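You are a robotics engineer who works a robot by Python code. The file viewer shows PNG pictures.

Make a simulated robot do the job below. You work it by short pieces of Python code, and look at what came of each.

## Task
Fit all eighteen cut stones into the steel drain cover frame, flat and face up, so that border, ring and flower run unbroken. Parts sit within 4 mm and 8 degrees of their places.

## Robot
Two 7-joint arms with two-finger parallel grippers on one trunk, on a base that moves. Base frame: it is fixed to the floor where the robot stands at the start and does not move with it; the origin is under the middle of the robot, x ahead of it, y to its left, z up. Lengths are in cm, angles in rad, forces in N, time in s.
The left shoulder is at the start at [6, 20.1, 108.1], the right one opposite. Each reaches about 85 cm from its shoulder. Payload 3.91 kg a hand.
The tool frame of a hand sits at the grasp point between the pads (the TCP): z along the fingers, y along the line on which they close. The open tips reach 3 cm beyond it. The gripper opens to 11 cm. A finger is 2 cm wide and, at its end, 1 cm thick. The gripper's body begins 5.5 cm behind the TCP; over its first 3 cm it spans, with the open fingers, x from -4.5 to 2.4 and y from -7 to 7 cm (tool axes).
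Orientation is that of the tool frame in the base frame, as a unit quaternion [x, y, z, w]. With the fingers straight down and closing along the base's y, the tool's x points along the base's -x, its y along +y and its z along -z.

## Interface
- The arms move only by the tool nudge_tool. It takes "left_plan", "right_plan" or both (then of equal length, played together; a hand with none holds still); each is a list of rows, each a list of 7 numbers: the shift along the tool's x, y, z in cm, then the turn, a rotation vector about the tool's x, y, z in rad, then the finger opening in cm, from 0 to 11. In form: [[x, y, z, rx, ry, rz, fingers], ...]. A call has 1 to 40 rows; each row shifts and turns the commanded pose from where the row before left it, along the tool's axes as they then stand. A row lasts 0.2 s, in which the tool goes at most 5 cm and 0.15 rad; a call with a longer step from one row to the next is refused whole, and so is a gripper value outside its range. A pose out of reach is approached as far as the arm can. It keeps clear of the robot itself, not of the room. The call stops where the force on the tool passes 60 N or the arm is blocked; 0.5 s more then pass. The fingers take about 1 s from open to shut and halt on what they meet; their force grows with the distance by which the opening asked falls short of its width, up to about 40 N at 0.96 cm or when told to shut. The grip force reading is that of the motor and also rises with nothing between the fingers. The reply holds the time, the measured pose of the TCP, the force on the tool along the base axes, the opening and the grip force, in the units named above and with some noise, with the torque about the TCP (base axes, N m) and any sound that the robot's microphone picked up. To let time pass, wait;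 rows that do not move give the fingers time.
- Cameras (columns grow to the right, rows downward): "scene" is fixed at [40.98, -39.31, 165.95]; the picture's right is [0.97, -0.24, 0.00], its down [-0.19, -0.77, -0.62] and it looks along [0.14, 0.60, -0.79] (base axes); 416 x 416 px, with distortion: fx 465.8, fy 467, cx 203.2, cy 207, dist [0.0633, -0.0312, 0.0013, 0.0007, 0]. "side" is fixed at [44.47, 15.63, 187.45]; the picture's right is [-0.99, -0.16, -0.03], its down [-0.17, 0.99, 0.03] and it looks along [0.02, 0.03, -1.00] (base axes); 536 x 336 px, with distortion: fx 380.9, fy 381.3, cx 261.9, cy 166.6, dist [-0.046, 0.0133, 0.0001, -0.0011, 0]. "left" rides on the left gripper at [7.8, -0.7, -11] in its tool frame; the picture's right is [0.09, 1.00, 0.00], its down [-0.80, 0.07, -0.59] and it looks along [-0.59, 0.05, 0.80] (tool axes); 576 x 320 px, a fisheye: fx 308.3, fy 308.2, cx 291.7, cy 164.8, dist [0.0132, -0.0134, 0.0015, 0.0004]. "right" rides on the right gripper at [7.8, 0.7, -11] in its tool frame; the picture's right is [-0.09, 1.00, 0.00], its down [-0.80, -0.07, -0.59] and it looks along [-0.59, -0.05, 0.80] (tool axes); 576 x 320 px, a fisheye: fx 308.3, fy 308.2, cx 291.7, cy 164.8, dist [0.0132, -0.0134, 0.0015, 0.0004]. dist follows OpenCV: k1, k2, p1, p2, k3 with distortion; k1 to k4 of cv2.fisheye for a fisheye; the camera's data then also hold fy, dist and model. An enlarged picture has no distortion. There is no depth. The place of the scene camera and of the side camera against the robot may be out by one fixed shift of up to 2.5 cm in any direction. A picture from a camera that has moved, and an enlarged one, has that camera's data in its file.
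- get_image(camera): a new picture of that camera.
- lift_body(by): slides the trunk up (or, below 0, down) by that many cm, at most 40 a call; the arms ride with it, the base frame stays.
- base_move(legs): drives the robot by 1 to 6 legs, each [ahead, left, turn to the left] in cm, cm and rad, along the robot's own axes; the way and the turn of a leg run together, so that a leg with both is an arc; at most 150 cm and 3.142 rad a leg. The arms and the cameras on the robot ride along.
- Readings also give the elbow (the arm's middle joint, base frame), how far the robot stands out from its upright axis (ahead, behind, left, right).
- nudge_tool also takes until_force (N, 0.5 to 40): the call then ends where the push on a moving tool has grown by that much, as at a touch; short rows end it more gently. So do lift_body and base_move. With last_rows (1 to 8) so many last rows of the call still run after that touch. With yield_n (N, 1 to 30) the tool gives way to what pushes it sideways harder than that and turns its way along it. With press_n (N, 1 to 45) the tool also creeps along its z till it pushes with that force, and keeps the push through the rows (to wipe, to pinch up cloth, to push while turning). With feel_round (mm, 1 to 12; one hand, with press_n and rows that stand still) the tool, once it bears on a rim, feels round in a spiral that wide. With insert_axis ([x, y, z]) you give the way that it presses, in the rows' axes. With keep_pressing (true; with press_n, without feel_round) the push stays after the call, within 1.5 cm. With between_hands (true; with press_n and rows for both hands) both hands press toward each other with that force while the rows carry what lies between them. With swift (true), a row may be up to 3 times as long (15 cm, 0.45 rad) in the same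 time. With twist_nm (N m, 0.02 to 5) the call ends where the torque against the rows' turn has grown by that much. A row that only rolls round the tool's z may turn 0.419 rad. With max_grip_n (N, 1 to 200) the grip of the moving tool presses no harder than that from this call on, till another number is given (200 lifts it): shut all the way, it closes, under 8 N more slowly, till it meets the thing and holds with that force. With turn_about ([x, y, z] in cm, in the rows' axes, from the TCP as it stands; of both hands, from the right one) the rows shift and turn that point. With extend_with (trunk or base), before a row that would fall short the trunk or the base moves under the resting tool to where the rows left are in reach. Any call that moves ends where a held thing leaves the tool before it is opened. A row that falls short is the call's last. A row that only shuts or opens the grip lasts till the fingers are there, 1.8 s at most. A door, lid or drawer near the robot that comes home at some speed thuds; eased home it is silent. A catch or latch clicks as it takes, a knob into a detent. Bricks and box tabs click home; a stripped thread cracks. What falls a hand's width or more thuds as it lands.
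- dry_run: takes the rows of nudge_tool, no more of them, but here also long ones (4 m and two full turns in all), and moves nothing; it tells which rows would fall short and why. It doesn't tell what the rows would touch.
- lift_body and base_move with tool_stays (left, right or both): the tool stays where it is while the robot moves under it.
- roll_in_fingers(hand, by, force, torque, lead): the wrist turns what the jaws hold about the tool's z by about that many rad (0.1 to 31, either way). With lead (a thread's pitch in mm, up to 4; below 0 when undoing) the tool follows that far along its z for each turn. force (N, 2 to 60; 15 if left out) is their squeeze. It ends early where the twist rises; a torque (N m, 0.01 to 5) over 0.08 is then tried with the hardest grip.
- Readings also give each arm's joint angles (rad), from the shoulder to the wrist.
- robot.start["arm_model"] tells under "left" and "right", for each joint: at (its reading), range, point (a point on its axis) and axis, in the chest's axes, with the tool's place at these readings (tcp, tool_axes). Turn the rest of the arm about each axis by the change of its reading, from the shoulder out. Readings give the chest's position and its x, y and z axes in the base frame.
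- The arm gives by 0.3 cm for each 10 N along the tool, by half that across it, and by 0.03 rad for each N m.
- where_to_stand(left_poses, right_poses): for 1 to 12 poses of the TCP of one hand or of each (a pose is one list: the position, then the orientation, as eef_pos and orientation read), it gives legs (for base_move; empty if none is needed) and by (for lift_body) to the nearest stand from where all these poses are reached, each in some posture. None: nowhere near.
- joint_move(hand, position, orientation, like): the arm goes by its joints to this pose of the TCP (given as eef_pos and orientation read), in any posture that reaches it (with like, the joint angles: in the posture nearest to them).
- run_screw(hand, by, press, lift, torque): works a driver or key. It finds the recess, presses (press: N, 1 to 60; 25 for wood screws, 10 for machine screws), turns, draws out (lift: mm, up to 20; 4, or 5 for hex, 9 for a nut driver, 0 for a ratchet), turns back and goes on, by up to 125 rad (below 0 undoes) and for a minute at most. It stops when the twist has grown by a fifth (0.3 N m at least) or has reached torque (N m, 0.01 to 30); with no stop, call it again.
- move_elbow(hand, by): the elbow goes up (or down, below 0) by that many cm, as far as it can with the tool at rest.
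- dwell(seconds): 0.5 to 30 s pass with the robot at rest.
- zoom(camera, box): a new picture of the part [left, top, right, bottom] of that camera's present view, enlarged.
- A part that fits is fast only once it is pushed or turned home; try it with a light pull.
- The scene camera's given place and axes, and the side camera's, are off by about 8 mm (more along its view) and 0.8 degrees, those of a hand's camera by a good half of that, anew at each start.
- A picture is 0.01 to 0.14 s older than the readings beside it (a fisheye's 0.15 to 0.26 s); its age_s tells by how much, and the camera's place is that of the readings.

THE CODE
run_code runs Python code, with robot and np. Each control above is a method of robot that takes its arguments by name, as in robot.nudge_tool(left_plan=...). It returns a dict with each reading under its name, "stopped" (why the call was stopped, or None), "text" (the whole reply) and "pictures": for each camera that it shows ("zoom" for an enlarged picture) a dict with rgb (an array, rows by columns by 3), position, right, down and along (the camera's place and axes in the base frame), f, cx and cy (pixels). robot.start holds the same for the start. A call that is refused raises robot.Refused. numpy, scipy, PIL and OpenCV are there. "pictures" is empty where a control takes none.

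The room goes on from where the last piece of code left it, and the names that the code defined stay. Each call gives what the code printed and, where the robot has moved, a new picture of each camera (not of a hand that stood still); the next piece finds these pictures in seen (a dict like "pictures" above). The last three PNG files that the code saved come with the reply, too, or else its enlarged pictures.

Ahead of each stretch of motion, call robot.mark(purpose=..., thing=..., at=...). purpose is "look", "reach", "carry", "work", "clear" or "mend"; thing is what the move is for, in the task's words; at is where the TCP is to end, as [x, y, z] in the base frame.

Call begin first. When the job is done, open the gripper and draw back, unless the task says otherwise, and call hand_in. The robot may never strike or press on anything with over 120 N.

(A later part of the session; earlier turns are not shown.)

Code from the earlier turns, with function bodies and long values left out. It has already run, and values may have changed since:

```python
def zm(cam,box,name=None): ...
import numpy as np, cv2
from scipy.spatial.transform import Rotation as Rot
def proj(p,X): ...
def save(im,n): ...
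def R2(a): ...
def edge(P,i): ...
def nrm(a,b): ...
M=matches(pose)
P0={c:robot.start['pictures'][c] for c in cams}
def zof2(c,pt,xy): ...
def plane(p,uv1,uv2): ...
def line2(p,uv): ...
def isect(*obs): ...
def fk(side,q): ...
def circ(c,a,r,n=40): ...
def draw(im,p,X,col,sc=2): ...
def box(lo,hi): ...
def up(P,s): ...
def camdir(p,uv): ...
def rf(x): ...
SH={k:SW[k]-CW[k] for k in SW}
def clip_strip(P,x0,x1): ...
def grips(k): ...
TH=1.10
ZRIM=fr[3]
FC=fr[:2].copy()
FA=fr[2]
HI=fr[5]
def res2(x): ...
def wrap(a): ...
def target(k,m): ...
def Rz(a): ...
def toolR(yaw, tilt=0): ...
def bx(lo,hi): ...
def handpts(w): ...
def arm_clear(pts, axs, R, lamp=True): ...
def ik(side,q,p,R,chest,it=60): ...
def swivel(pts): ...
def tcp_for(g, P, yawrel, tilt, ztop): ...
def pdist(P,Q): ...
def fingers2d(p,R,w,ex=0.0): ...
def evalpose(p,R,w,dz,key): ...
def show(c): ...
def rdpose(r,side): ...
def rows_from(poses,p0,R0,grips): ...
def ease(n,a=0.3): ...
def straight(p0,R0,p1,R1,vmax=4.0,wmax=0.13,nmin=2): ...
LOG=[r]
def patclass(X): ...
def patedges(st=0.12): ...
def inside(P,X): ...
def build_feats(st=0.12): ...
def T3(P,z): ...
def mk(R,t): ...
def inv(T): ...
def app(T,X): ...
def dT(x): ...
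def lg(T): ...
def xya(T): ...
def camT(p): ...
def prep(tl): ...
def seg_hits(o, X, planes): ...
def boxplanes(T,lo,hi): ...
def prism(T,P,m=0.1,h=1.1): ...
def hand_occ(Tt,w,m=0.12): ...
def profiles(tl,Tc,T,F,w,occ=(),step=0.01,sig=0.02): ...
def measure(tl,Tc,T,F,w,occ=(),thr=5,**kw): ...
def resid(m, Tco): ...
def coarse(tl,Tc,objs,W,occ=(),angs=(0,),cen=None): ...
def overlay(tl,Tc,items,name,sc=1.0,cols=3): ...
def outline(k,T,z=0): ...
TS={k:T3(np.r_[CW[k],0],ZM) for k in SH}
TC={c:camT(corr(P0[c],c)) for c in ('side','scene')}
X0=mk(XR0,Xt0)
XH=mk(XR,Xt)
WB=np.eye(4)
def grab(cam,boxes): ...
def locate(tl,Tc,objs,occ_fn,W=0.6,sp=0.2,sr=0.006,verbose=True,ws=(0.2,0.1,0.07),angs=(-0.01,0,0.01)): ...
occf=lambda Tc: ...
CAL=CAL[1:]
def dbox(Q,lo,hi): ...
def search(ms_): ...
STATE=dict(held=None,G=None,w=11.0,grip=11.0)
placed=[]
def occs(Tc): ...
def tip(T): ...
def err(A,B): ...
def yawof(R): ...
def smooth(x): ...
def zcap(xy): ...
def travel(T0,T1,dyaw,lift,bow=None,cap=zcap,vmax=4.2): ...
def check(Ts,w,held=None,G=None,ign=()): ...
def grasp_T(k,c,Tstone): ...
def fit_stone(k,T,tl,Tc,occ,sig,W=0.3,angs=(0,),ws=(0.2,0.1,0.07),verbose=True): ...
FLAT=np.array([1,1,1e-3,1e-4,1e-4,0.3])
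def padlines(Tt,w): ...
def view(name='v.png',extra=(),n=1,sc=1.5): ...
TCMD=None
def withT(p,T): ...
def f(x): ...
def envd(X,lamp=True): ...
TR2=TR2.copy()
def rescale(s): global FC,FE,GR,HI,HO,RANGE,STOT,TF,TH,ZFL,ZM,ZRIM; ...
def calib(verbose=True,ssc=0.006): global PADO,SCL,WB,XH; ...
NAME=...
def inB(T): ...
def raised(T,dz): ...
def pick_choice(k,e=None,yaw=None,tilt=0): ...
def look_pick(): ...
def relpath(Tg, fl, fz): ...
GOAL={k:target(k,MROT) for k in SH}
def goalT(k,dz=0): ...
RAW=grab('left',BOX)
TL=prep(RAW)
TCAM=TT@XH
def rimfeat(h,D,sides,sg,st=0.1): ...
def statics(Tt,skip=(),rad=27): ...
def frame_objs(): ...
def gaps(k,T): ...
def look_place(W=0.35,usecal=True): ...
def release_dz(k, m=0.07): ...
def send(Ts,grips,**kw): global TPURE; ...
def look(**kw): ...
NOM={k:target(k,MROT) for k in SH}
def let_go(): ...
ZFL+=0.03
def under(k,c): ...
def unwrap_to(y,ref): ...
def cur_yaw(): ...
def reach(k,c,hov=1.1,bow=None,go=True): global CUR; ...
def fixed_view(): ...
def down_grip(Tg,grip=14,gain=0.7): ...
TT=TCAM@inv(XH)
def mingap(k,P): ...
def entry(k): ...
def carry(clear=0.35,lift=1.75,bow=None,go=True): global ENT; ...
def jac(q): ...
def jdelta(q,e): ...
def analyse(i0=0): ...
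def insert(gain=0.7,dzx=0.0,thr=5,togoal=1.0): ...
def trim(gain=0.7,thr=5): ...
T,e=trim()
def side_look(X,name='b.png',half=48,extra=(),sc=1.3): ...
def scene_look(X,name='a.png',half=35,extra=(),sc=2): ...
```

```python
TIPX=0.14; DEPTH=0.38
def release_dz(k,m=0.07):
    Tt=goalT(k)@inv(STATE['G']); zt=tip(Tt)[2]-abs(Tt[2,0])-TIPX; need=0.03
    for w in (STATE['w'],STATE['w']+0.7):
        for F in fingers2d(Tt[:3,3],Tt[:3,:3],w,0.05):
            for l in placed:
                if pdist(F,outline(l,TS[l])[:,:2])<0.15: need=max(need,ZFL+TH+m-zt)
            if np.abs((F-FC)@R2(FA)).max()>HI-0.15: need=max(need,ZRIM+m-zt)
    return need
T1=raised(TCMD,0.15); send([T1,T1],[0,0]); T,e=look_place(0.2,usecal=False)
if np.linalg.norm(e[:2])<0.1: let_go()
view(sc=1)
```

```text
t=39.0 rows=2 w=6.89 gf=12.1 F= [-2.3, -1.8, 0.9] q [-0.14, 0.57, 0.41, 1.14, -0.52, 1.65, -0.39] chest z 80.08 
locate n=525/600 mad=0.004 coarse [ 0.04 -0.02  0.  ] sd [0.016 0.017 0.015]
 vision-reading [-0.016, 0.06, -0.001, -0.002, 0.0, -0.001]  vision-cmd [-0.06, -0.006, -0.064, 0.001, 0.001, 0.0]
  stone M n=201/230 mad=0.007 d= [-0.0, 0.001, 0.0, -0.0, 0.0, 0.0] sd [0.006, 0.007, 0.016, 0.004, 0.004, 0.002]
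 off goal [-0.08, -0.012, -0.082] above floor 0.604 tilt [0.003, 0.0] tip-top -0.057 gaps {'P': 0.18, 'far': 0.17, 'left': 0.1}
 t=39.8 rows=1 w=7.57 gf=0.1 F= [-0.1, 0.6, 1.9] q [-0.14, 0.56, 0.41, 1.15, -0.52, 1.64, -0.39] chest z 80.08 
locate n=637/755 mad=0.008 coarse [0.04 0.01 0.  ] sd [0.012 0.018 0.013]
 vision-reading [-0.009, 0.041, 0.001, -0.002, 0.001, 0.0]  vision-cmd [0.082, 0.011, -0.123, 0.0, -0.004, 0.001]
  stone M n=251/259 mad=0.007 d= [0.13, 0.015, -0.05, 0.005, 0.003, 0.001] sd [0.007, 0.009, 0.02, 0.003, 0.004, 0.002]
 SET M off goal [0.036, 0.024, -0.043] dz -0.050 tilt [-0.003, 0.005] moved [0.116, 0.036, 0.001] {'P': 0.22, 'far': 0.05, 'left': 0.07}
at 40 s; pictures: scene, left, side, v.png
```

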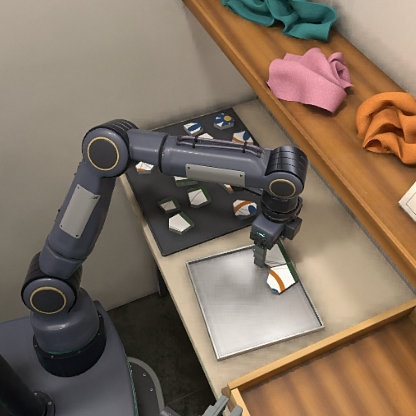

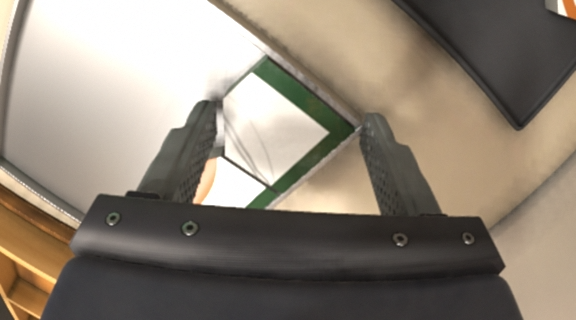

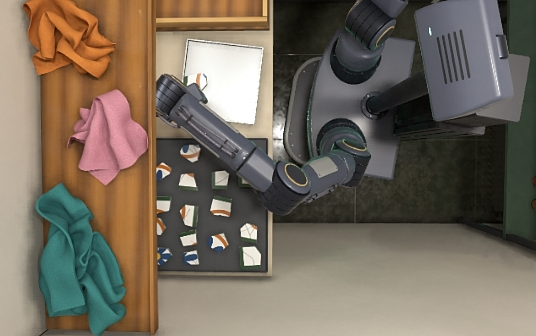

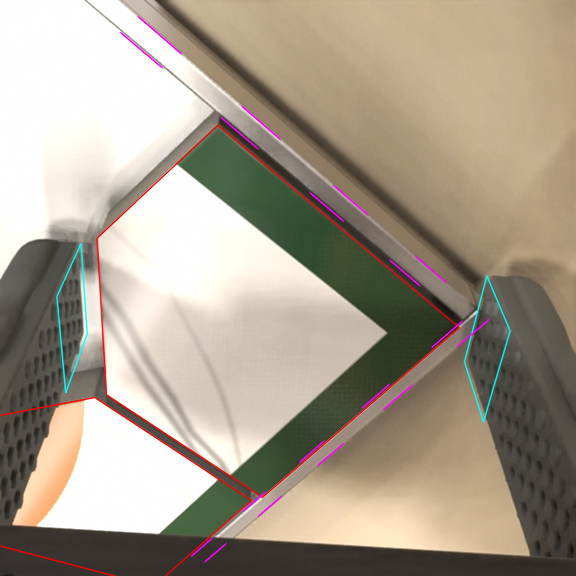

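```python
ZFL-=0.03
for k in placed: TS[k][2,3]=ZFL+TH
def fixed_view(adopt=True):
    tl=prep(grab('side',[(175,30,264,86),(175,72,264,128),(182,50,271,106)])); out={}
    for k in placed:
        T,info=fit_stone(k,TS[k],tl,TC['side'],[],FLAT,W=0,ws=(0.12,0.07,0.06),verbose=False)
        if info and info['n']>0.75*info['nvis'] and info['mad']<0.015:
            e=xya(T)-xya(TS[k]); e[2]=np.degrees(wrap(e[2]))
            if np.abs(e/[0.025,0.025,0.35]).max()>1: out[k]=np.round(e,2).tolist()
            if adopt: TS[k]=T
        else: out[k]='hidden'
    print(' overhead changes',out); return tl
def fetch(k,c,bow=None,cbow=None,**kw):
    reach(k,c,bow=bow); Tg=look_pick(); fixed_view(); calib(False)
    globals()['TT']=TCAM@inv(XH)
    down_grip(Tg); carry(bow=cbow,**kw); T,e=look_place(); d=xya(T)-ENT
    print('off entry',np.round([d[0],d[1],np.degrees(wrap(d[2]))],3),'dz %.2f'%release_dz(k),'slip',np.round(lg(inv(STATE['G0'])@STATE['G']),3))
fetch('H',pick_choice('H',3,5)); view(sc=1)
```

```text
check wall 14.2 shelf 2.0 drawer 17.6 jlim 0.33 ikerr -0.01 stones 1.10 H q_end [0.13, 0.32, 0.18, 1.22, -0.41, 1.62, 0.1]
 t=43.3 rows=14 w=5.78 gf=0.0 F= [0.8, -0.8, -0.3] q [0.12, 0.32, 0.16, 1.22, -0.4, 1.62, 0.09] chest z 80.08 
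locate n=1530/1563 mad=0.006 coarse [-0.09 -0.    0.  ] sd [0.005 0.007 0.002]
 vision-reading [0.089, -0.054, 0.021, 0.002, 0.001, 0.001]  vision-cmd [0.012, 0.106, 0.053, 0.001, 0.004, 0.001]
  stone H n=187/187 mad=0.003 d= [-0.004, 0.002, 0.0, 0.0, -0.0, -0.0] sd [0.004, 0.002, 0.001, 0.0, 0.0, 0.002]
 to grasp [-0.015, -0.104, -1.533, -0.001, -0.004, -0.001]
 overhead changes {}
 t=44.4 rows=5 w=5.78 gf=0.1 F= [0.2, 0.0, -0.3] q [0.13, 0.31, 0.15, 1.27, -0.39, 1.56, 0.09] chest z 80.08 
 at grasp [-0.016, -0.088, 0.015, 0.002, 0.004, -0.002]
 t=45.7 rows=1 w=4.60 gf=11.2 F= [0.8, -0.2, 2.4] q [0.13, 0.32, 0.15, 1.26, -0.39, 1.57, 0.09] chest z 80.08 
  stone H n=158/158 mad=0.003 d= [0.067, 0.078, 0.0, -0.0, -0.004, -0.002] sd [0.012, 0.004, 0.018, 0.005, 0.003, 0.002]
 depth 0.492  stone w 4.63
 entry offset [-0.12 -0.08] gap 0.24 (at goal 0.11)
 check wall 14.5 shelf 1.8 drawer 9.4 jlim 0.24 ikerr -0.01 stones 0.35 P q_end [-0.31, 0.77, 0.51, 0.92, -0.61, 1.76, -0.83]
 yaw 5>-87 rows 21
 t=50.3 rows=21 w=4.57 gf=12.0 F= [0.9, 0.0, -0.5] q [-0.31, 0.76, 0.52, 0.93, -0.62, 1.75, -0.82] chest z 80.08 
locate n=731/800 mad=0.008 coarse [-0.05 -0.02  0.  ] sd [0.016 0.016 0.016]
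 vision-reading [0.034, 0.104, 0.122, -0.0, 0.002, -0.001]  vision-cmd [-0.055, -0.096, -0.061, -0.0, -0.001, 0.002]
  stone H n=143/158 mad=0.004 d= [-0.001, -0.008, -0.016, -0.0, 0.001, 0.0] sd [0.011, 0.004, 0.016, 0.006, 0.004, 0.002]
 off goal [-0.178, -0.186, 0.12] above floor 1.400 tilt [-0.001, -0.001] tip-top 0.929 gaps {'P': 0.31, 'far': 0.27}
off entry [-0.054 -0.104  0.12 ] dz 0.68 slip [ 0.008 -0.    -0.016 -0.     0.001  0.   ]
at 50 s; pictures: scene, left, side, v.png
```

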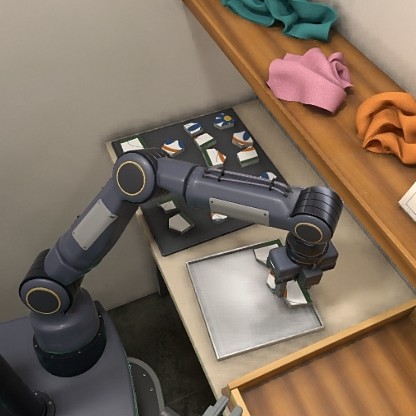

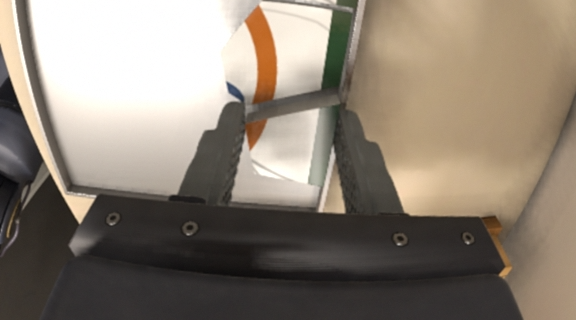

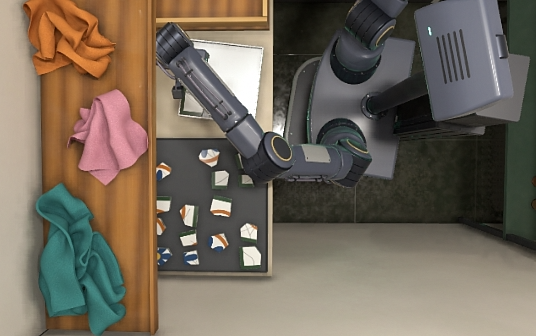

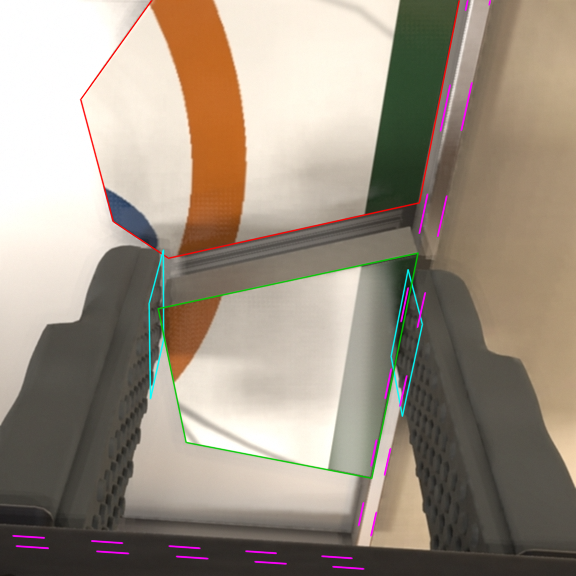

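```python
def seat(gain=0.75,tol=0.11):
    k,c=CUR; T,e=insert(gain)
    for i in range(2):
        r=LOG[-1]; h=T[2,3]-ZFL-TH
        if r['stopped'] or h>release_dz(k)+0.3 or np.abs(T[:2,2]).max()>0.04 or np.linalg.norm(r['left_wrist_force'])>5: print('NOT RELEASED'); return False
        if np.linalg.norm(e[:2])<tol and h<release_dz(k)+0.17 and h<0.93: break
        T,e=trim(0.6)
    if LOG[-1]['stopped'] or np.linalg.norm(e[:2])>tol+0.04: print('NOT RELEASED'); return False
    let_go(); return True
seat(); view(sc=1)
```

```text
t=51.7 rows=6 w=4.57 gf=11.9 F= [1.1, -0.1, -1.8] q [-0.3, 0.76, 0.52, 0.95, -0.62, 1.74, -0.82] chest z 80.08 
locate n=714/799 mad=0.008 coarse [0.05 0.02 0.  ] sd [0.015 0.015 0.016]
 vision-reading [-0.009, 0.026, 0.026, -0.0, 0.002, -0.0]  vision-cmd [-0.045, -0.073, -0.042, 0.0, -0.001, 0.003]
  stone H n=142/158 mad=0.003 d= [0.001, -0.006, -0.011, 0.0, -0.001, -0.0] sd [0.011, 0.004, 0.016, 0.006, 0.004, 0.002]
 off goal [-0.018, -0.037, 0.106] above floor 0.674 tilt [-0.001, 0.0] tip-top 0.213 gaps {'P': 0.24, 'far': 0.11}
 t=52.5 rows=1 w=5.27 gf=0.0 F= [0.2, -0.3, 0.7] q [-0.3, 0.77, 0.52, 0.94, -0.62, 1.74, -0.83] chest z 80.08 
locate n=760/876 mad=0.008 coarse [ 0.04 -0.08  0.  ] sd [0.016 0.015 0.016]
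 vision-reading [-0.007, 0.078, -0.038, -0.001, 0.003, -0.001]  vision-cmd [-0.04, -0.052, -0.048, 0.002, 0.001, -0.007]
  stone H n=178/187 mad=0.004 d= [0.006, 0.026, 0.048, -0.015, -0.012, -0.004] sd [0.014, 0.004, 0.023, 0.007, 0.004, 0.002]
 SET H off goal [-0.01, -0.039, 0.088] dz 0.048 tilt [0.015, 0.011] moved [0.007, -0.001, -0.0] {'P': 0.24, 'far': 0.1}
at 53 s; pictures: scene, left, side, v.png
```

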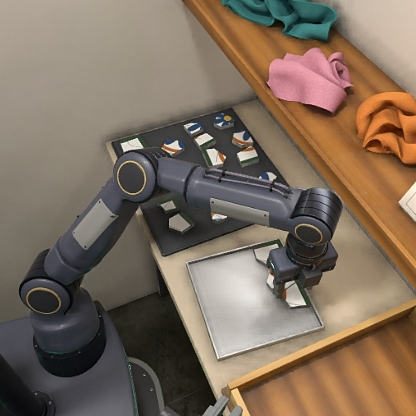

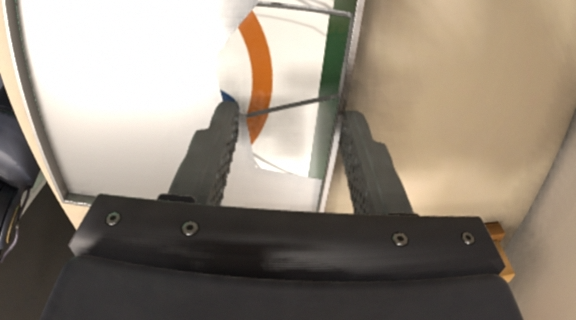

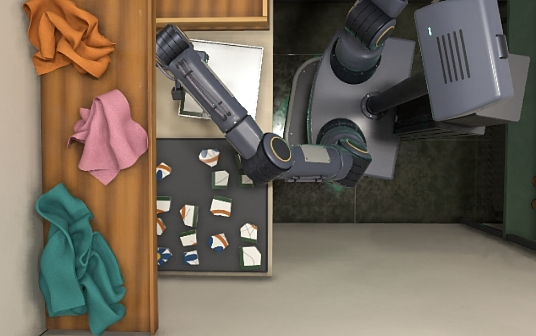

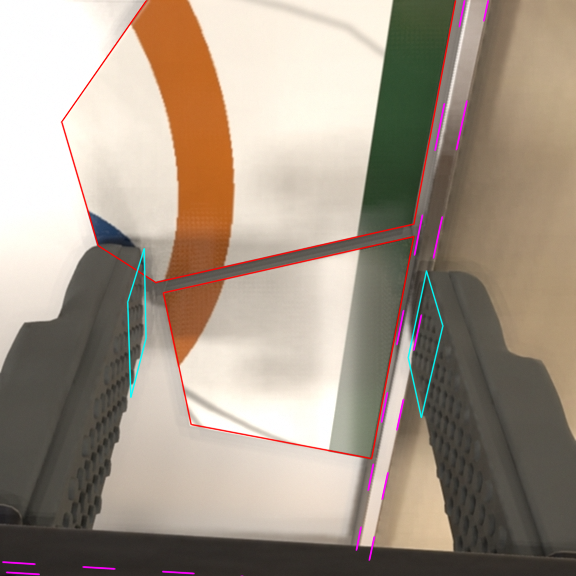

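```python
fetch('L',pick_choice('L',2,-31)); view(sc=1)
```

```text
check wall 13.2 shelf 2.1 drawer 10.1 jlim 0.25 ikerr -0.01 stones 1.10 K q_end [0.21, 0.11, 0.29, 1.49, -0.38, 1.57, -0.47]
 t=55.4 rows=14 w=7.06 gf=0.1 F= [0.1, 0.3, 0.3] q [0.19, 0.12, 0.26, 1.48, -0.38, 1.57, -0.48] chest z 80.08 
locate n=1437/1484 mad=0.006 coarse [-0.06  0.42  0.  ] sd [0.006 0.008 0.005]
 vision-reading [-0.008, -0.414, 0.034, -0.002, 0.002, -0.012]  vision-cmd [0.214, -0.381, 0.163, -0.004, -0.005, -0.01]
  stone L n=193/193 mad=0.004 d= [0.003, 0.008, -0.0, 0.0, -0.0, -0.0] sd [0.003, 0.003, 0.001, 0.0, 0.0, 0.002]
 to grasp [-0.211, 0.389, -1.643, 0.004, 0.005, 0.009]
 overhead changes {'H': [-0.02, 0.03, -0.4]}
 t=56.6 rows=5 w=7.06 gf=0.1 F= [-0.2, 0.0, 0.3] q [0.2, 0.12, 0.25, 1.53, -0.38, 1.52, -0.48] chest z 80.08 
 at grasp [0.01, -0.308, 0.112, -0.001, -0.005, -0.002]
Traceback (most recent call last):
  File "code63", line 2, in <module>
    fetch('L',pick_choice('L',2,-31)); view(sc=1)
    ~~~~~^^^^^^^^^^^^^^^^^^^^^^^^^^^^
  File "code61", line 17, in fetch
    down_grip(Tg); carry(bow=cbow,**kw); T,e=look_place(); d=xya(T)-ENT
    ~~~~~~~~~^^^^
  File "code54", line 26, in down_grip
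    assert abs(e[2])<0.17 and np.linalg.norm(e[:2])<0.25
           ^^^^^^^^^^^^^^^^^^^^^^^^^^^^^^^^^^^^^^^^^^^^^
AssertionError
at 57 s; pictures: scene, left, side, 314_zoom.png, 315_zoom.png, 316_zoom.png
```

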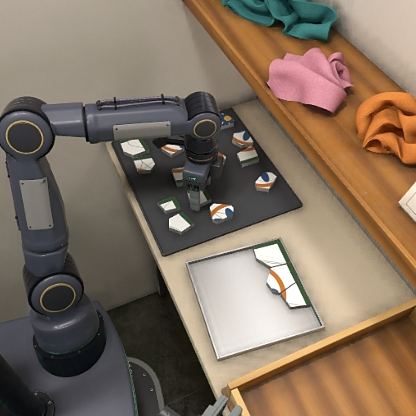

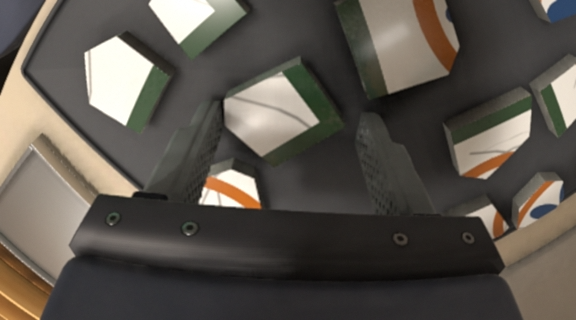

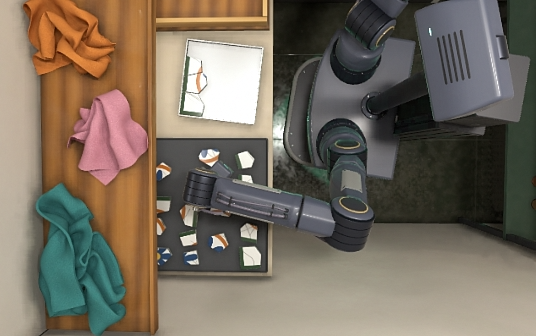

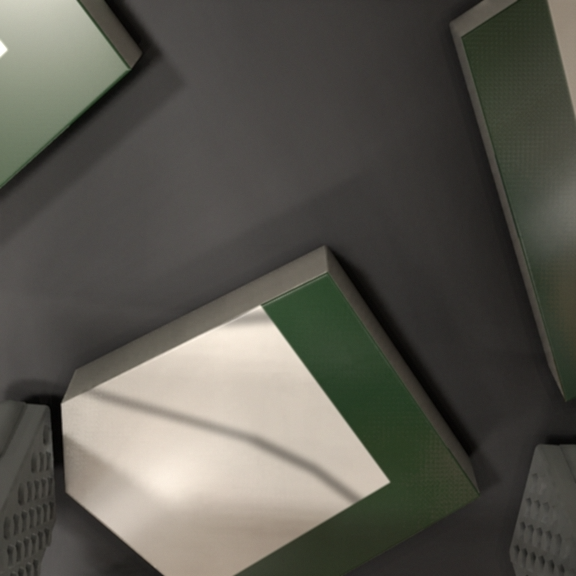

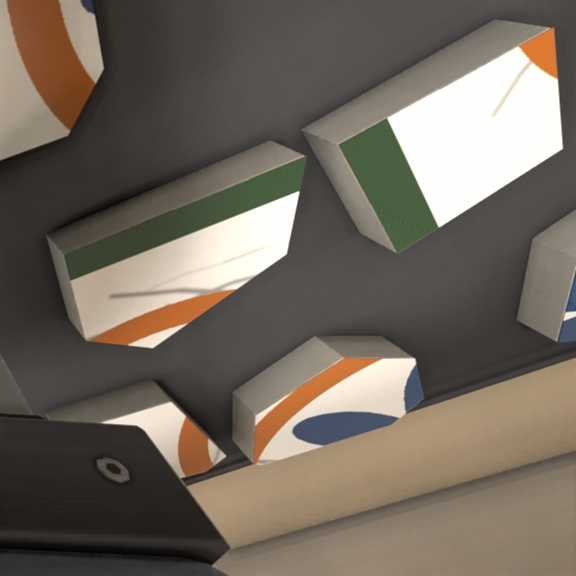

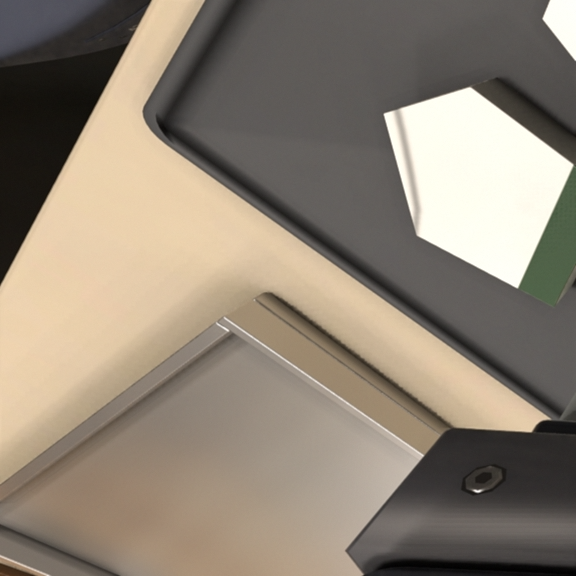

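```python
CAL=[c for c in CAL if np.linalg.norm(err(c[0]@inv(XH),inv(WB)@c[1])[:3])<0.25]; calib()
def reach(k,c,hov=1.1,bow=None,go=True):
    global CUR
    CUR=(k,c); T1=raised(grasp_T(k,c,TS[k]),DEPTH+hov); w=c['g']['w']+0.9
    lift=max(0.6,88.85-tip(TCMD)[2]); y0=cur_yaw()
    Ts=travel(TCMD,T1,unwrap_to(c['yr'],0.2)-y0,lift,bow); Ts+=[Ts[-1]]*2; n=len(Ts)
    g=[STATE['grip']]*4+[w]*(n-4)
    res,low=check(Ts[3:],w)
    if not go: return
    assert res[0]>0.8 and res[1]>0.9 and res[2]>1 and res[3]>0.05 and res[4]>-0.1 and low[0]>0.4 and n<=40
    robot.mark(purpose='reach',thing=NAME[k],at=inB(grasp_T(k,c,TS[k])))
    send(Ts,g)
def stale():
    Tr=camT(RAW[0])@inv(X0); p,R=rdpose(LOG[-1],'left'); e=err(TT,inv(WB)@Tr@dT(lg(inv(Tr)@mk(R,p))/2))
    return np.linalg.norm(e[:3])>0.3 or abs(e[5])>0.008
def close_on(grip=14):
    k,c=CUR
    send([TCMD],[0],max_grip_n=grip)
    STATE['held']=k; STATE['G']=inv(TT)@TS[k]; look(W=0.2,usecal=False,verbose=False)
    T,info=fit_stone(k,TS[k],TL,TCAM,hand_occ(TT,STATE['w']),np.array([1,1,0.03,0.01,0.01,0.3]),W=0.3,angs=np.arange(-0.09,0.1,0.03))
    STATE['G']=inv(TT)@T; STATE['G0']=STATE['G'].copy(); print(' depth %.3f  stone w %.2f'%(T[2,3]-tip(TT)[2],c['g']['w']))
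    assert abs(STATE['w']-c['g']['w'])<0.3 and info['mad']<0.02
def down_grip(Tg,gain=0.7):
    k,c=CUR; w=STATE['grip']; assert not stale(),'stale picture'
    Ts=relpath(Tg,np.array([.7,1,1,1,1])*gain,[.25,.7,1,1,1]); send(Ts,[w]*5)
    look(W=0.2,verbose=False); e=err(Tg,TT); print(' at grasp',np.round(e,3).tolist())
    assert -0.12<e[2]<0.2 and np.linalg.norm(e[:2])<0.25
    close_on()
def carry(clear=0.35,lift=1.7,bow=None,go=True):
    global ENT
    k,c=CUR; G=STATE['G']; ENT=entry(k); T1=T3(ENT,ZFL+2*TH+clear)@inv(G)
    y0=cur_yaw(); y1=unwrap_to(yawof(T1[:3,:3]),-0.8)
    Ts=travel(TCMD,raised(T1,0.4),y1-y0,lift,bow)+[raised(T1,0.1),T1,T1]
    if len(Ts)<40: Ts.append(T1)
    res,low=check(Ts[3:],STATE['w'],k,G); print(' yaw %.0f>%.0f rows %d'%(np.degrees(y0),np.degrees(y1),len(Ts)))
    if not go: return
    assert res[0]>0.8 and res[1]>0.9 and res[2]>1 and res[3]>0.05 and res[4]>-0.1 and low[0]>0.25 and len(Ts)<=40
    robot.mark(purpose='carry',thing=NAME[k],at=inB(goalT(k)@inv(G)))
    send(Ts,[0]*len(Ts))
def over(**kw):
    k,c=CUR; carry(**kw); T,e=look_place(); d=xya(T)-ENT
    print('off entry',np.round([d[0],d[1],np.degrees(wrap(d[2]))],3),'dz %.2f'%release_dz(k),'slip',np.round(lg(inv(STATE['G0'])@STATE['G']),3),'STALE' if stale() else '')
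def fetch(k,c,bow=None,cbow=None,**kw):
    reach(k,c,bow=bow); Tg=look_pick(); fixed_view(); calib(False)
    globals()['TT']=TCAM@inv(XH)
    down_grip(Tg); over(bow=cbow,**kw)
TT=TCAM@inv(XH); Tg=grasp_T('L',CUR[1],TS['L'])
send(relpath(Tg,[.9,.9],[.5,.5]),[STATE['grip']]*2); close_on(); over(); view(sc=1)
```

```text
calib X [0.0165, 0.0772, 0.0681, -0.0039, -0.0138, 0.001] W [0.772, -0.26, -0.995, -0.003] pad 0.968 0.080 scale -0.0004 rms 0.52 n=16 sd [0.023 0.017 0.039 0.001]
 t=57.3 rows=2 w=7.06 gf=0.1 F= [-0.3, -0.7, 0.2] q [0.2, 0.11, 0.25, 1.54, -0.38, 1.51, -0.48] chest z 80.08 
 t=58.7 rows=1 w=6.09 gf=11.4 F= [-1.9, 0.4, 1.7] q [0.19, 0.11, 0.25, 1.53, -0.38, 1.52, -0.47] chest z 80.08 
  stone L n=180/180 mad=0.005 d= [-0.033, -0.053, -0.019, 0.002, -0.005, 0.003] sd [0.01, 0.005, 0.021, 0.004, 0.004, 0.002]
 depth 0.394  stone w 6.15
 entry offset [-0.04  0.03] gap 0.14 (at goal 0.10)
 check wall 13.4 shelf 2.0 drawer 4.7 jlim 0.16 ikerr -0.01 stones 0.35 H q_end [-0.42, 0.91, 0.6, 0.74, -0.71, 1.84, -1.46]
 yaw -31>-127 rows 23
 t=64.2 rows=23 w=6.10 gf=10.9 F= [-0.4, -0.2, -0.7] q [-0.42, 0.91, 0.61, 0.74, -0.72, 1.84, -1.45] chest z 80.03 
locate n=664/717 mad=0.008 coarse [-0.02 -0.05  0.  ] sd [0.011 0.032 0.014]
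 vision-reading [0.017, 0.032, -0.03, 0.001, 0.004, -0.004]  vision-cmd [0.039, 0.016, -0.095, 0.003, 0.003, -0.001]
  stone L n=157/180 mad=0.011 d= [-0.002, -0.0, -0.006, 0.001, 0.003, -0.001] sd [0.009, 0.005, 0.018, 0.005, 0.005, 0.003]
 off goal [-0.004, 0.042, -0.152] above floor 1.377 tilt [0.002, -0.006] tip-top 0.986 gaps {'H': 0.12, 'far': 0.08, 'right': 0.13}
off entry [ 0.039  0.014 -0.152] dz 0.42 slip [ 0.001 -0.002 -0.006  0.001  0.003 -0.001]
at 64 s; pictures: scene, left, side, v.png
```

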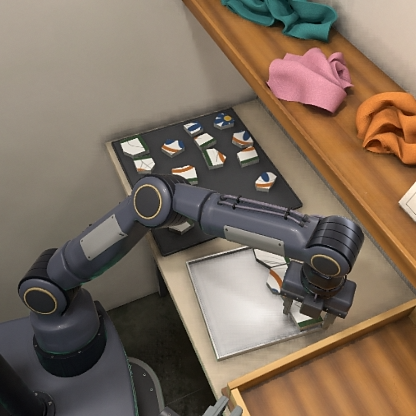

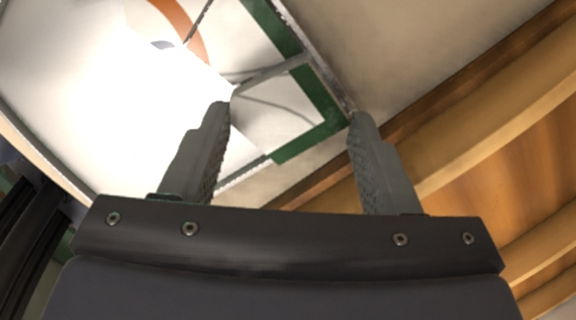

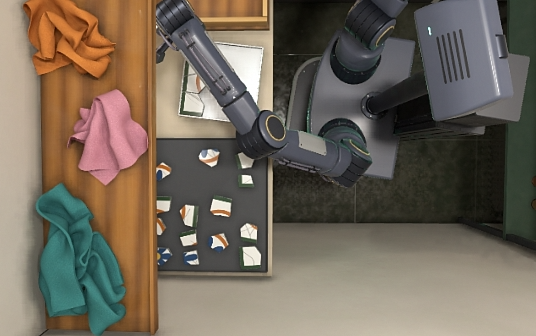

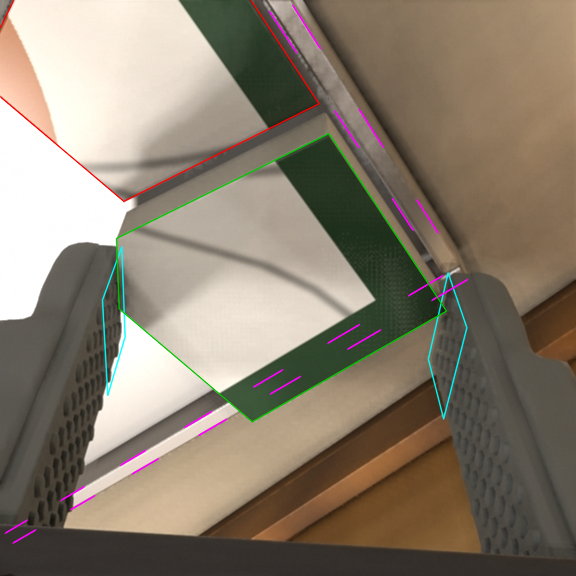

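```python
print([round(pdist(F,outline('H',TS['H'])[:,:2]),2) for F in fingers2d(TT[:3,3],TT[:3,:3],STATE['w'])])
seat(); view(sc=0.8)
```

```text
[np.float64(3.59), np.float64(0.43)]
 t=65.5 rows=6 w=6.10 gf=10.6 F= [0.2, -0.2, -0.1] q [-0.4, 0.9, 0.61, 0.79, -0.71, 1.8, -1.44] chest z 80.03 
locate n=640/688 mad=0.009 coarse [ 0.05 -0.07  0.  ] sd [0.012 0.032 0.015]
 vision-reading [-0.041, 0.083, -0.043, 0.003, 0.004, -0.004]  vision-cmd [-0.077, 0.209, -0.002, 0.006, 0.004, -0.004]
  stone L n=161/180 mad=0.009 d= [-0.001, -0.0, -0.004, -0.0, 0.0, -0.0] sd [0.009, 0.005, 0.018, 0.005, 0.004, 0.003]
 off goal [-0.092, 0.197, -0.199] above floor 0.484 tilt [0.002, -0.006] tip-top 0.097 gaps {'H': -0.02, 'far': 0.16, 'right': 0.29}
 t=66.1 rows=2 w=6.10 gf=11.3 F= [0.5, 0.2, -0.3] q [-0.39, 0.9, 0.61, 0.8, -0.71, 1.79, -1.44] chest z 80.03 
locate n=635/683 mad=0.010 coarse [0.04 0.01 0.  ] sd [0.012 0.032 0.015]
 vision-reading [-0.047, 0.001, -0.038, 0.002, 0.002, -0.003]  vision-cmd [-0.047, 0.104, -0.105, -0.003, -0.001, -0.004]
  stone L n=157/180 mad=0.010 d= [-0.001, -0.004, -0.002, -0.002, 0.001, -0.001] sd [0.009, 0.005, 0.018, 0.005, 0.005, 0.003]
 off goal [-0.031, 0.035, -0.215] above floor 0.336 tilt [-0.001, 0.003] tip-top -0.044 gaps {'H': 0.14, 'far': 0.1, 'right': 0.12}
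 t=66.9 rows=1 w=6.78 gf=0.1 F= [-0.8, -0.3, 0.6] q [-0.4, 0.9, 0.61, 0.79, -0.71, 1.79, -1.43] chest z 80.04 
locate n=740/811 mad=0.012 coarse [0.01 0.01 0.  ] sd [0.012 0.026 0.013]
 vision-reading [-0.008, -0.003, -0.034, 0.003, 0.004, -0.005]  vision-cmd [-0.002, 0.001, -0.054, 0.002, 0.001, 0.002]
  stone L n=170/193 mad=0.008 d= [0.041, -0.046, -0.027, 0.003, -0.003, 0.007] sd [0.012, 0.006, 0.027, 0.006, 0.006, 0.003]
 SET L off goal [0.016, -0.0, 0.14] dz -0.027 tilt [-0.003, 0.004] moved [0.047, -0.036, 0.006] {'H': 0.16, 'far': 0.07, 'right': 0.08}
at 67 s; pictures: scene, left, side, v.png
```

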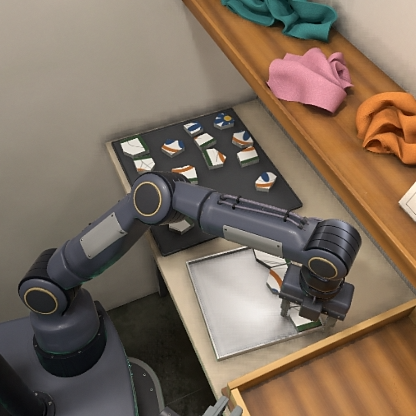

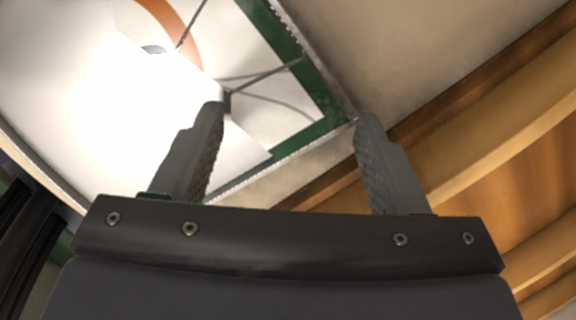

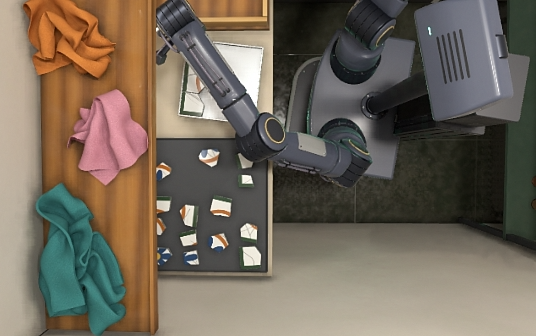

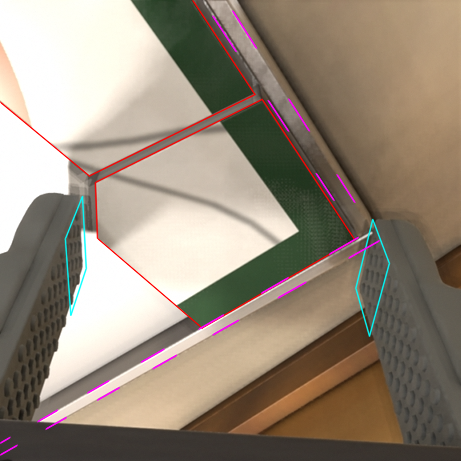

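```python
analyse(6)
for r in LOG[-16:]: print(r['time_s'],np.round(r['left_joint angles'],3).tolist(),r['chest position'],r['left_eef_pos'])
print(LOG[-1]['text'])
save(np.zeros((8,8,3),np.uint8),'z.png')
```

```text
6 e [ 0.1  -0.08  0.08] [-4.8 -1.   3.6] | vis-fk [ 0.22  0.02 -0.15] [-0.4 -1.9 -0.1] | dq [-0.3  2.1  0.4 -6.   2.6  0.5  2.2] last 
7 e [-0.03 -0.11  0.15] [-5.5  0.2  0.2] | vis-fk [ 0.17  0.03 -0.26] [-2.3  1.4 -0.5] | dq [-0.1 -0.8  1.9 -3.4  4.4  2.   0.3] last [5, 0, -1, 13, 0, -14, 1]
8 e [-0.11 -0.13  0.19] [-6.9  1.5 -1.2] | vis-fk [ 0.13  0.05 -0.27] [ 0.4  1.5 -0. ] | dq [ 0.5 -2.3  2.9 -2.2  6.4  3.1 -0.7] last [-2, 1, -1, 0, -4, -2, 3]
9 e [-0.08 -0.12  0.04] [-3.9  1.3 -0.2] | vis-fk [ 0.15  0.03 -0.23] [-0.1 -0.5  0.8] | dq [ 0.  -0.9  1.5  0.7  3.8  0.1  1.4] last [-1, 0, 0, -5, 0, 5, -1]
10 e [ 0.05 -0.1  -0.04] [-4.2 -3.8  0.5] | vis-fk [ 0.21  0.08 -0.25] [-1.   2.2  1.7] | dq [ 1.1 -1.1  1.1  3.1  1.8 -6.9  1.7] last [0, 0, 0, 0, 0, 0, 0]
11 e [0.01 0.02 0.02] [-3.4  3.3  0.4] | vis-fk [ 0.23  0.06 -0.17] [2.7 2.3 0.2] | dq [ 1.5  2.8 -0.2 -5.3  3.   5.  -2.1] last [19, 50, -27, -88, 0, 18, 46]
12 e [0.01 0.07 0.  ] [-5.5 -1.7  2.1] | vis-fk [ 0.18  0.07 -0.06] [0.9 0.5 0.5] | dq [ 4.2 -0.8 -0.4 -1.2  5.7 -1.6 -3. ] last [4, 0, -2, 18, 0, -19, 1]
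13 e [ 0.03  0.07 -0.1 ] [-5.5  1.2  2.2] | vis-fk [ 0.17  0.03 -0.25] [1.2 2.2 0. ] | dq [ 4.4  2.2 -0.8 -2.2  5.4 -0.6 -2.8] last [0, 0, 0, 0, 0, 0, 0]
14 e [-0.03 -0.09  0.05] [-5.1 -1.4  3.2] | vis-fk [ 0.2   0.   -0.23] [-2.1  4.1 -1.3] | dq [ 0.7 -1.9  1.4  1.8  3.1 -3.6  4.6] last [6, -1, 0, 17, 1, -14, 4]
15 e [-0.03 -0.1   0.05] [-4.7 -1.8  5. ] | vis-fk [ 0.21 -0.02 -0.26] [-0.5  2.8  1.1] | dq [ 0.3 -2.2  1.   2.4  3.  -4.   6.6] last [5, 2, -1, 6, -1, -8, -1]
16 e [-0.04 -0.1   0.03] [-3.4  0.1 -4.4] | vis-fk [ 0.19  0.04 -0.34] [-0.2  4.8 -0.6] | dq [ 0.2 -0.4  2.2  0.6  1.8 -1.3 -2.5] last [0, 0, 0, 0, 0, 0, 0]
17 e [ 0.2  -0.44  0.1 ] [-8.4 -5.1 -9.1] | vis-fk [ 0.25 -0.36 -0.21] [ -0.8   2.6 -11.1] | dq [-4.1  2.8  4.6 -3.4  7.  -1.9 -1.3] last [56, -22, -47, 12, 8, -29, 5]
18 e [ 0.13 -0.03 -0.01] [-6.1  1.7 -4.4] | vis-fk [ 0.18  0.1  -0.11] [0.2 2.4 1.8] | dq [ 1.8  5.2 -0.4 -6.6  5.   2.1 -7.4] last [4, 1, -3, 18, 0, -20, 1]
20 e [ 0.01 -0.06  0.01] [-4.9 -0.7 -2.3] | vis-fk [ 0.08  0.05 -0.26] [-0.2  3.  -0.2] | dq [ 1.3 -0.3 -0.1 -0.6  4.9 -0.7 -4.2] last [-4, -3, 3, 4, 1, -4, 6]
21 e [-0.   -0.12  0.1 ] [-2.5  2.8 -4.1] | vis-fk [ 0.23  0.04 -0.27] [-0.7  4.9 -0.7] | dq [ -3.2   4.    1.1 -10.5   0.8   5.8  -5.5] last [2, 0, 0, 4, 0, -3, 1]
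22 e [-0.11  0.07  0.17] [ 1.7  4.3 -6.8] | vis-fk [ 0.17  0.03 -0.22] [ 0.4  4.7 -2.5] | dq [-1.3 -0.3  1.1 -5.2  0.8  9.2 -8. ] last [6, 1, 0, 14, 1, -12, 4]
23 e [-0.1   0.03  0.06] [-5.2  0.4 -8.6] | vis-fk [ 0.17  0.06 -0.32] [ 0.6  4.7 -2.5] | dq [ 4.7 -5.3  4.4  7.9  3.5 -3.8 -5.9] last [0, 1, 1, -1, 1, -4, 3]
24 e [-0.07 -0.04  0.08] [-1.6  1.9 -3.7] | vis-fk [ 0.16 -0.01 -0.28] [ 2.   5.2 -4.4] | dq [-0.6 -0.2  1.6 -1.8  1.6  2.6 -2.9] last [0, 0, 0, 0, 0, 0, 0]
39.0 [-0.138, 0.567, 0.412, 1.141, -0.517, 1.649, -0.389] [16.47, -6.28, 80.08] [67.43, 6.29, 89.59]
39.8 [-0.138, 0.564, 0.412, 1.148, -0.52, 1.639, -0.387] [16.48, -6.27, 80.08] [67.45, 6.3, 89.53]
43.3 [0.117, 0.318, 0.155, 1.216, -0.396, 1.621, 0.089] [16.47, -6.24, 80.08] [63.83, 26.08, 90.75]
44.4 [0.129, 0.314, 0.15, 1.271, -0.393, 1.562, 0.094] [16.48, -6.24, 80.08] [63.9, 26.03, 89.1]
45.7 [0.129, 0.316, 0.15, 1.265, -0.393, 1.567, 0.093] [16.47, -6.25, 80.08] [63.96, 25.95, 89.16]
50.3 [-0.307, 0.764, 0.525, 0.929, -0.625, 1.754, -0.819] [16.5, -6.3, 80.08] [68.22, -3.88, 90.39]
51.7 [-0.295, 0.764, 0.524, 0.948, -0.623, 1.735, -0.822] [16.5, -6.29, 80.08] [68.49, -3.56, 89.73]
52.5 [-0.297, 0.766, 0.525, 0.944, -0.625, 1.738, -0.829] [16.5, -6.29, 80.08] [68.34, -3.66, 89.83]
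55.4 [0.187, 0.115, 0.258, 1.482, -0.375, 1.567, -0.478] [16.45, -6.24, 80.08] [57.4, 24.06, 90.81]
56.6 [0.199, 0.119, 0.246, 1.531, -0.379, 1.52, -0.483] [16.45, -6.24, 80.08] [57.23, 24.4, 89.0]
57.3 [0.195, 0.112, 0.248, 1.538, -0.375, 1.513, -0.476] [16.46, -6.24, 80.08] [57.14, 24.1, 89.12]
58.7 [0.194, 0.113, 0.25, 1.534, -0.379, 1.518, -0.473] [16.45, -6.24, 80.08] [57.24, 23.95, 89.26]
64.2 [-0.417, 0.913, 0.607, 0.744, -0.719, 1.836, -1.454] [16.51, -6.31, 80.03] [68.41, -9.77, 90.54]
65.5 [-0.398, 0.904, 0.607, 0.791, -0.712, 1.803, -1.442] [16.51, -6.31, 80.03] [68.44, -9.72, 89.76]
66.1 [-0.394, 0.901, 0.611, 0.799, -0.709, 1.789, -1.438] [16.51, -6.31, 80.03] [68.49, -9.78, 89.48]
66.9 [-0.396, 0.904, 0.609, 0.794, -0.71, 1.792, -1.433] [16.5, -6.31, 80.04] [68.5, -9.81, 89.52]
time_s: 66.9
left_eef_pos: [68.5, -9.81, 89.52]
left_orientation: [0.895, 0.446, 0.002, 0.002]
left_wrist_force: [-0.8, -0.3, 0.6]
left_mean force: [0.07, 0.18, -0.2]
left_torque: [0.0, -0.05, 0.02]
left_width: 6.78
left_finger_force: 0.1
left_joint angles: [-0.396, 0.904, 0.609, 0.794, -0.71, 1.792, -1.433]
left_elbow: [46.9, 11.46, 103.24]
right_eef_pos: [46.85, -27.36, 105.89]
right_orientation: [-0.316, 0.826, 0.169, 0.435]
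right_wrist_force: [-0.7, 0.1, 0.4]
right_mean force: [0.15, 0.05, 0.11]
right_torque: [0.04, -0.01, 0.0]
right_width: 1.01
right_finger_force: 0.1
right_joint angles: [-0.869, -0.616, -0.26, 1.773, -0.248, 1.197, -0.262]
right_elbow: [10.49, -49.82, 100.66]
left joints allow a turn about the tool's z of: [1.571, -4.712]
trunk travel left (down, up): [-24.4, 34.6]
robot x, y, heading: [16.48, -6.01, 0.006]
stands out: [58.4, 28.7, 29.2, 51.6]
chest position: [16.5, -6.31, 80.04]
chest axes: [[1.0, 0.0073, -0.0013], [-0.0073, 1.0, 0.001], [0.0013, -0.001, 1.0]]
at 67 s; pictures: z.png
```

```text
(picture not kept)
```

```python
from scipy.optimize import linprog
def plan_goals(order,apply=False,B=0.10,verbose=True):
    n=len(order); ix={k:i for i,k in enumerate(order)}; nv=8*n   # f(2) e(2) m m2 |f|(2)
    P={k:(outline(k,TS[k])[:,:2] if k in placed else SH[k]@R2(NOM[k][2]).T+NOM[k][:2]) for k in SH}
    A=[];b=[]
    def con(terms,rhs):
        r=np.zeros(nv)
        for j,v in terms: r[j]+=v
        A.append(r); b.append(rhs)
    def vec(k,o,v): return [(8*ix[k]+o,v[0]),(8*ix[k]+o+1,v[1])] if k in ix else []
    for k,i,l,j in M:
        if k not in ix and l not in ix: continue
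        a,b_=edge(P[k],i); c,d=edge(P[l],j); nn=nrm(a,b_); g0=min(nn@(d-a),nn@(c-b_))
        if ix.get(k,-1)<ix.get(l,-1): k,l,nn=l,k,-nn     # k is the later one; nn points from k to l
        con(vec(k,0,nn)+vec(l,0,-nn),g0-0.11)
        con(vec(k,2,nn)+vec(l,0,-nn)+[(8*ix[k]+4,1)],g0)
    for k in order:
        for s in range(4):
            nn=R2(FA+s*np.pi/2)[:,0]; g0=HI-((P[k]-FC)@nn).max()
            if g0<1: con(vec(k,0,nn),g0-0.07); con(vec(k,2,nn)+[(8*ix[k]+4,1)],g0+0.02)
        o=8*ix[k]; con([(o+5,1),(o+4,-1)],0)
        for a in (0,1):
            for s in (1,-1): con([(o+2+a,s),(o+a,-s)],0.25); con([(o+a,s),(o+6+a,-1)],0)
        for s in (1,-1):
            for t in (1,-1): con([(o,s),(o+1,t)],B*1.5)
    c=np.tile([0,0,0,0,-1,-4,0.25,0.25],n); bd=[(-B,B)]*2+[(-.4,.4)]*2+[(0,.24),(0,.19),(0,1),(0,1)]
    r=linprog(c,np.array(A),b,bounds=bd*n); X=r.x.reshape(n,8)
    if verbose: print(order,'%.2f'%r.fun,' '.join('%s%.2f'%(k,x[4]) for k,x in zip(order,X)))
    if apply:
        for k,x in zip(order,X): GOAL[k]=NOM[k]+np.r_[x[:2],0]
        if verbose: print({k:np.round(x[:2],2).tolist() for k,x in zip(order,X)})
    return r.fun
for o_ in ['AIFJGEDCNKOQRB','AIFJGEDCBRNKOQ','IAFJGCDENKQORB','IFCNADJGEKRQOB','FCNKOQRGIAJDEB','FCNGRQOKAIDEBJ','FIAJGCDNEKOQRB','FIACDNJGEKQROB','FICNAJGDERQKOB']: plan_goals(o_)
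save(np.zeros((8,8,3),np.uint8),'z.png')
```

```text
AIFJGEDCNKOQRB -13.14 A0.24 I0.24 F0.19 J0.24 G0.20 E0.24 D0.24 C0.18 N0.15 K0.18 O0.24 Q0.19 R0.23 B0.19
AIFJGEDCBRNKOQ -13.12 A0.24 I0.24 F0.19 J0.24 G0.21 E0.24 D0.24 C0.17 B0.24 R0.19 N0.16 K0.18 O0.19 Q0.19
IAFJGCDENKQORB -13.37 I0.24 A0.24 F0.19 J0.24 G0.22 C0.24 D0.24 E0.24 N0.15 K0.18 Q0.24 O0.24 R0.19 B0.19
IFCNADJGEKRQOB -13.32 I0.24 F0.19 C0.24 N0.19 A0.24 D0.17 J0.24 G0.23 E0.24 K0.18 R0.24 Q0.19 O0.22 B0.18
FCNKOQRGIAJDEB -13.20 F0.24 C0.24 N0.19 K0.24 O0.24 Q0.19 R0.24 G0.23 I0.16 A0.24 J0.19 D0.17 E0.21 B0.19
FCNGRQOKAIDEBJ -13.11 F0.24 C0.24 N0.19 G0.24 R0.24 Q0.19 O0.24 K0.24 A0.24 I0.16 D0.17 E0.21 B0.19 J0.17
FIAJGCDNEKOQRB -13.37 F0.24 I0.24 A0.24 J0.24 G0.20 C0.24 D0.24 N0.15 E0.24 K0.19 O0.24 Q0.19 R0.22 B0.19
FIACDNJGEKQROB -13.43 F0.24 I0.24 A0.24 C0.24 D0.24 N0.16 J0.24 G0.22 E0.24 K0.18 Q0.24 R0.23 O0.20 B0.19
FICNAJGDERQKOB -13.38 F0.24 I0.24 C0.24 N0.21 A0.24 J0.24 G0.22 D0.17 E0.24 R0.24 Q0.19 K0.19 O0.22 B0.19
at 67 s; pictures: z.png
```

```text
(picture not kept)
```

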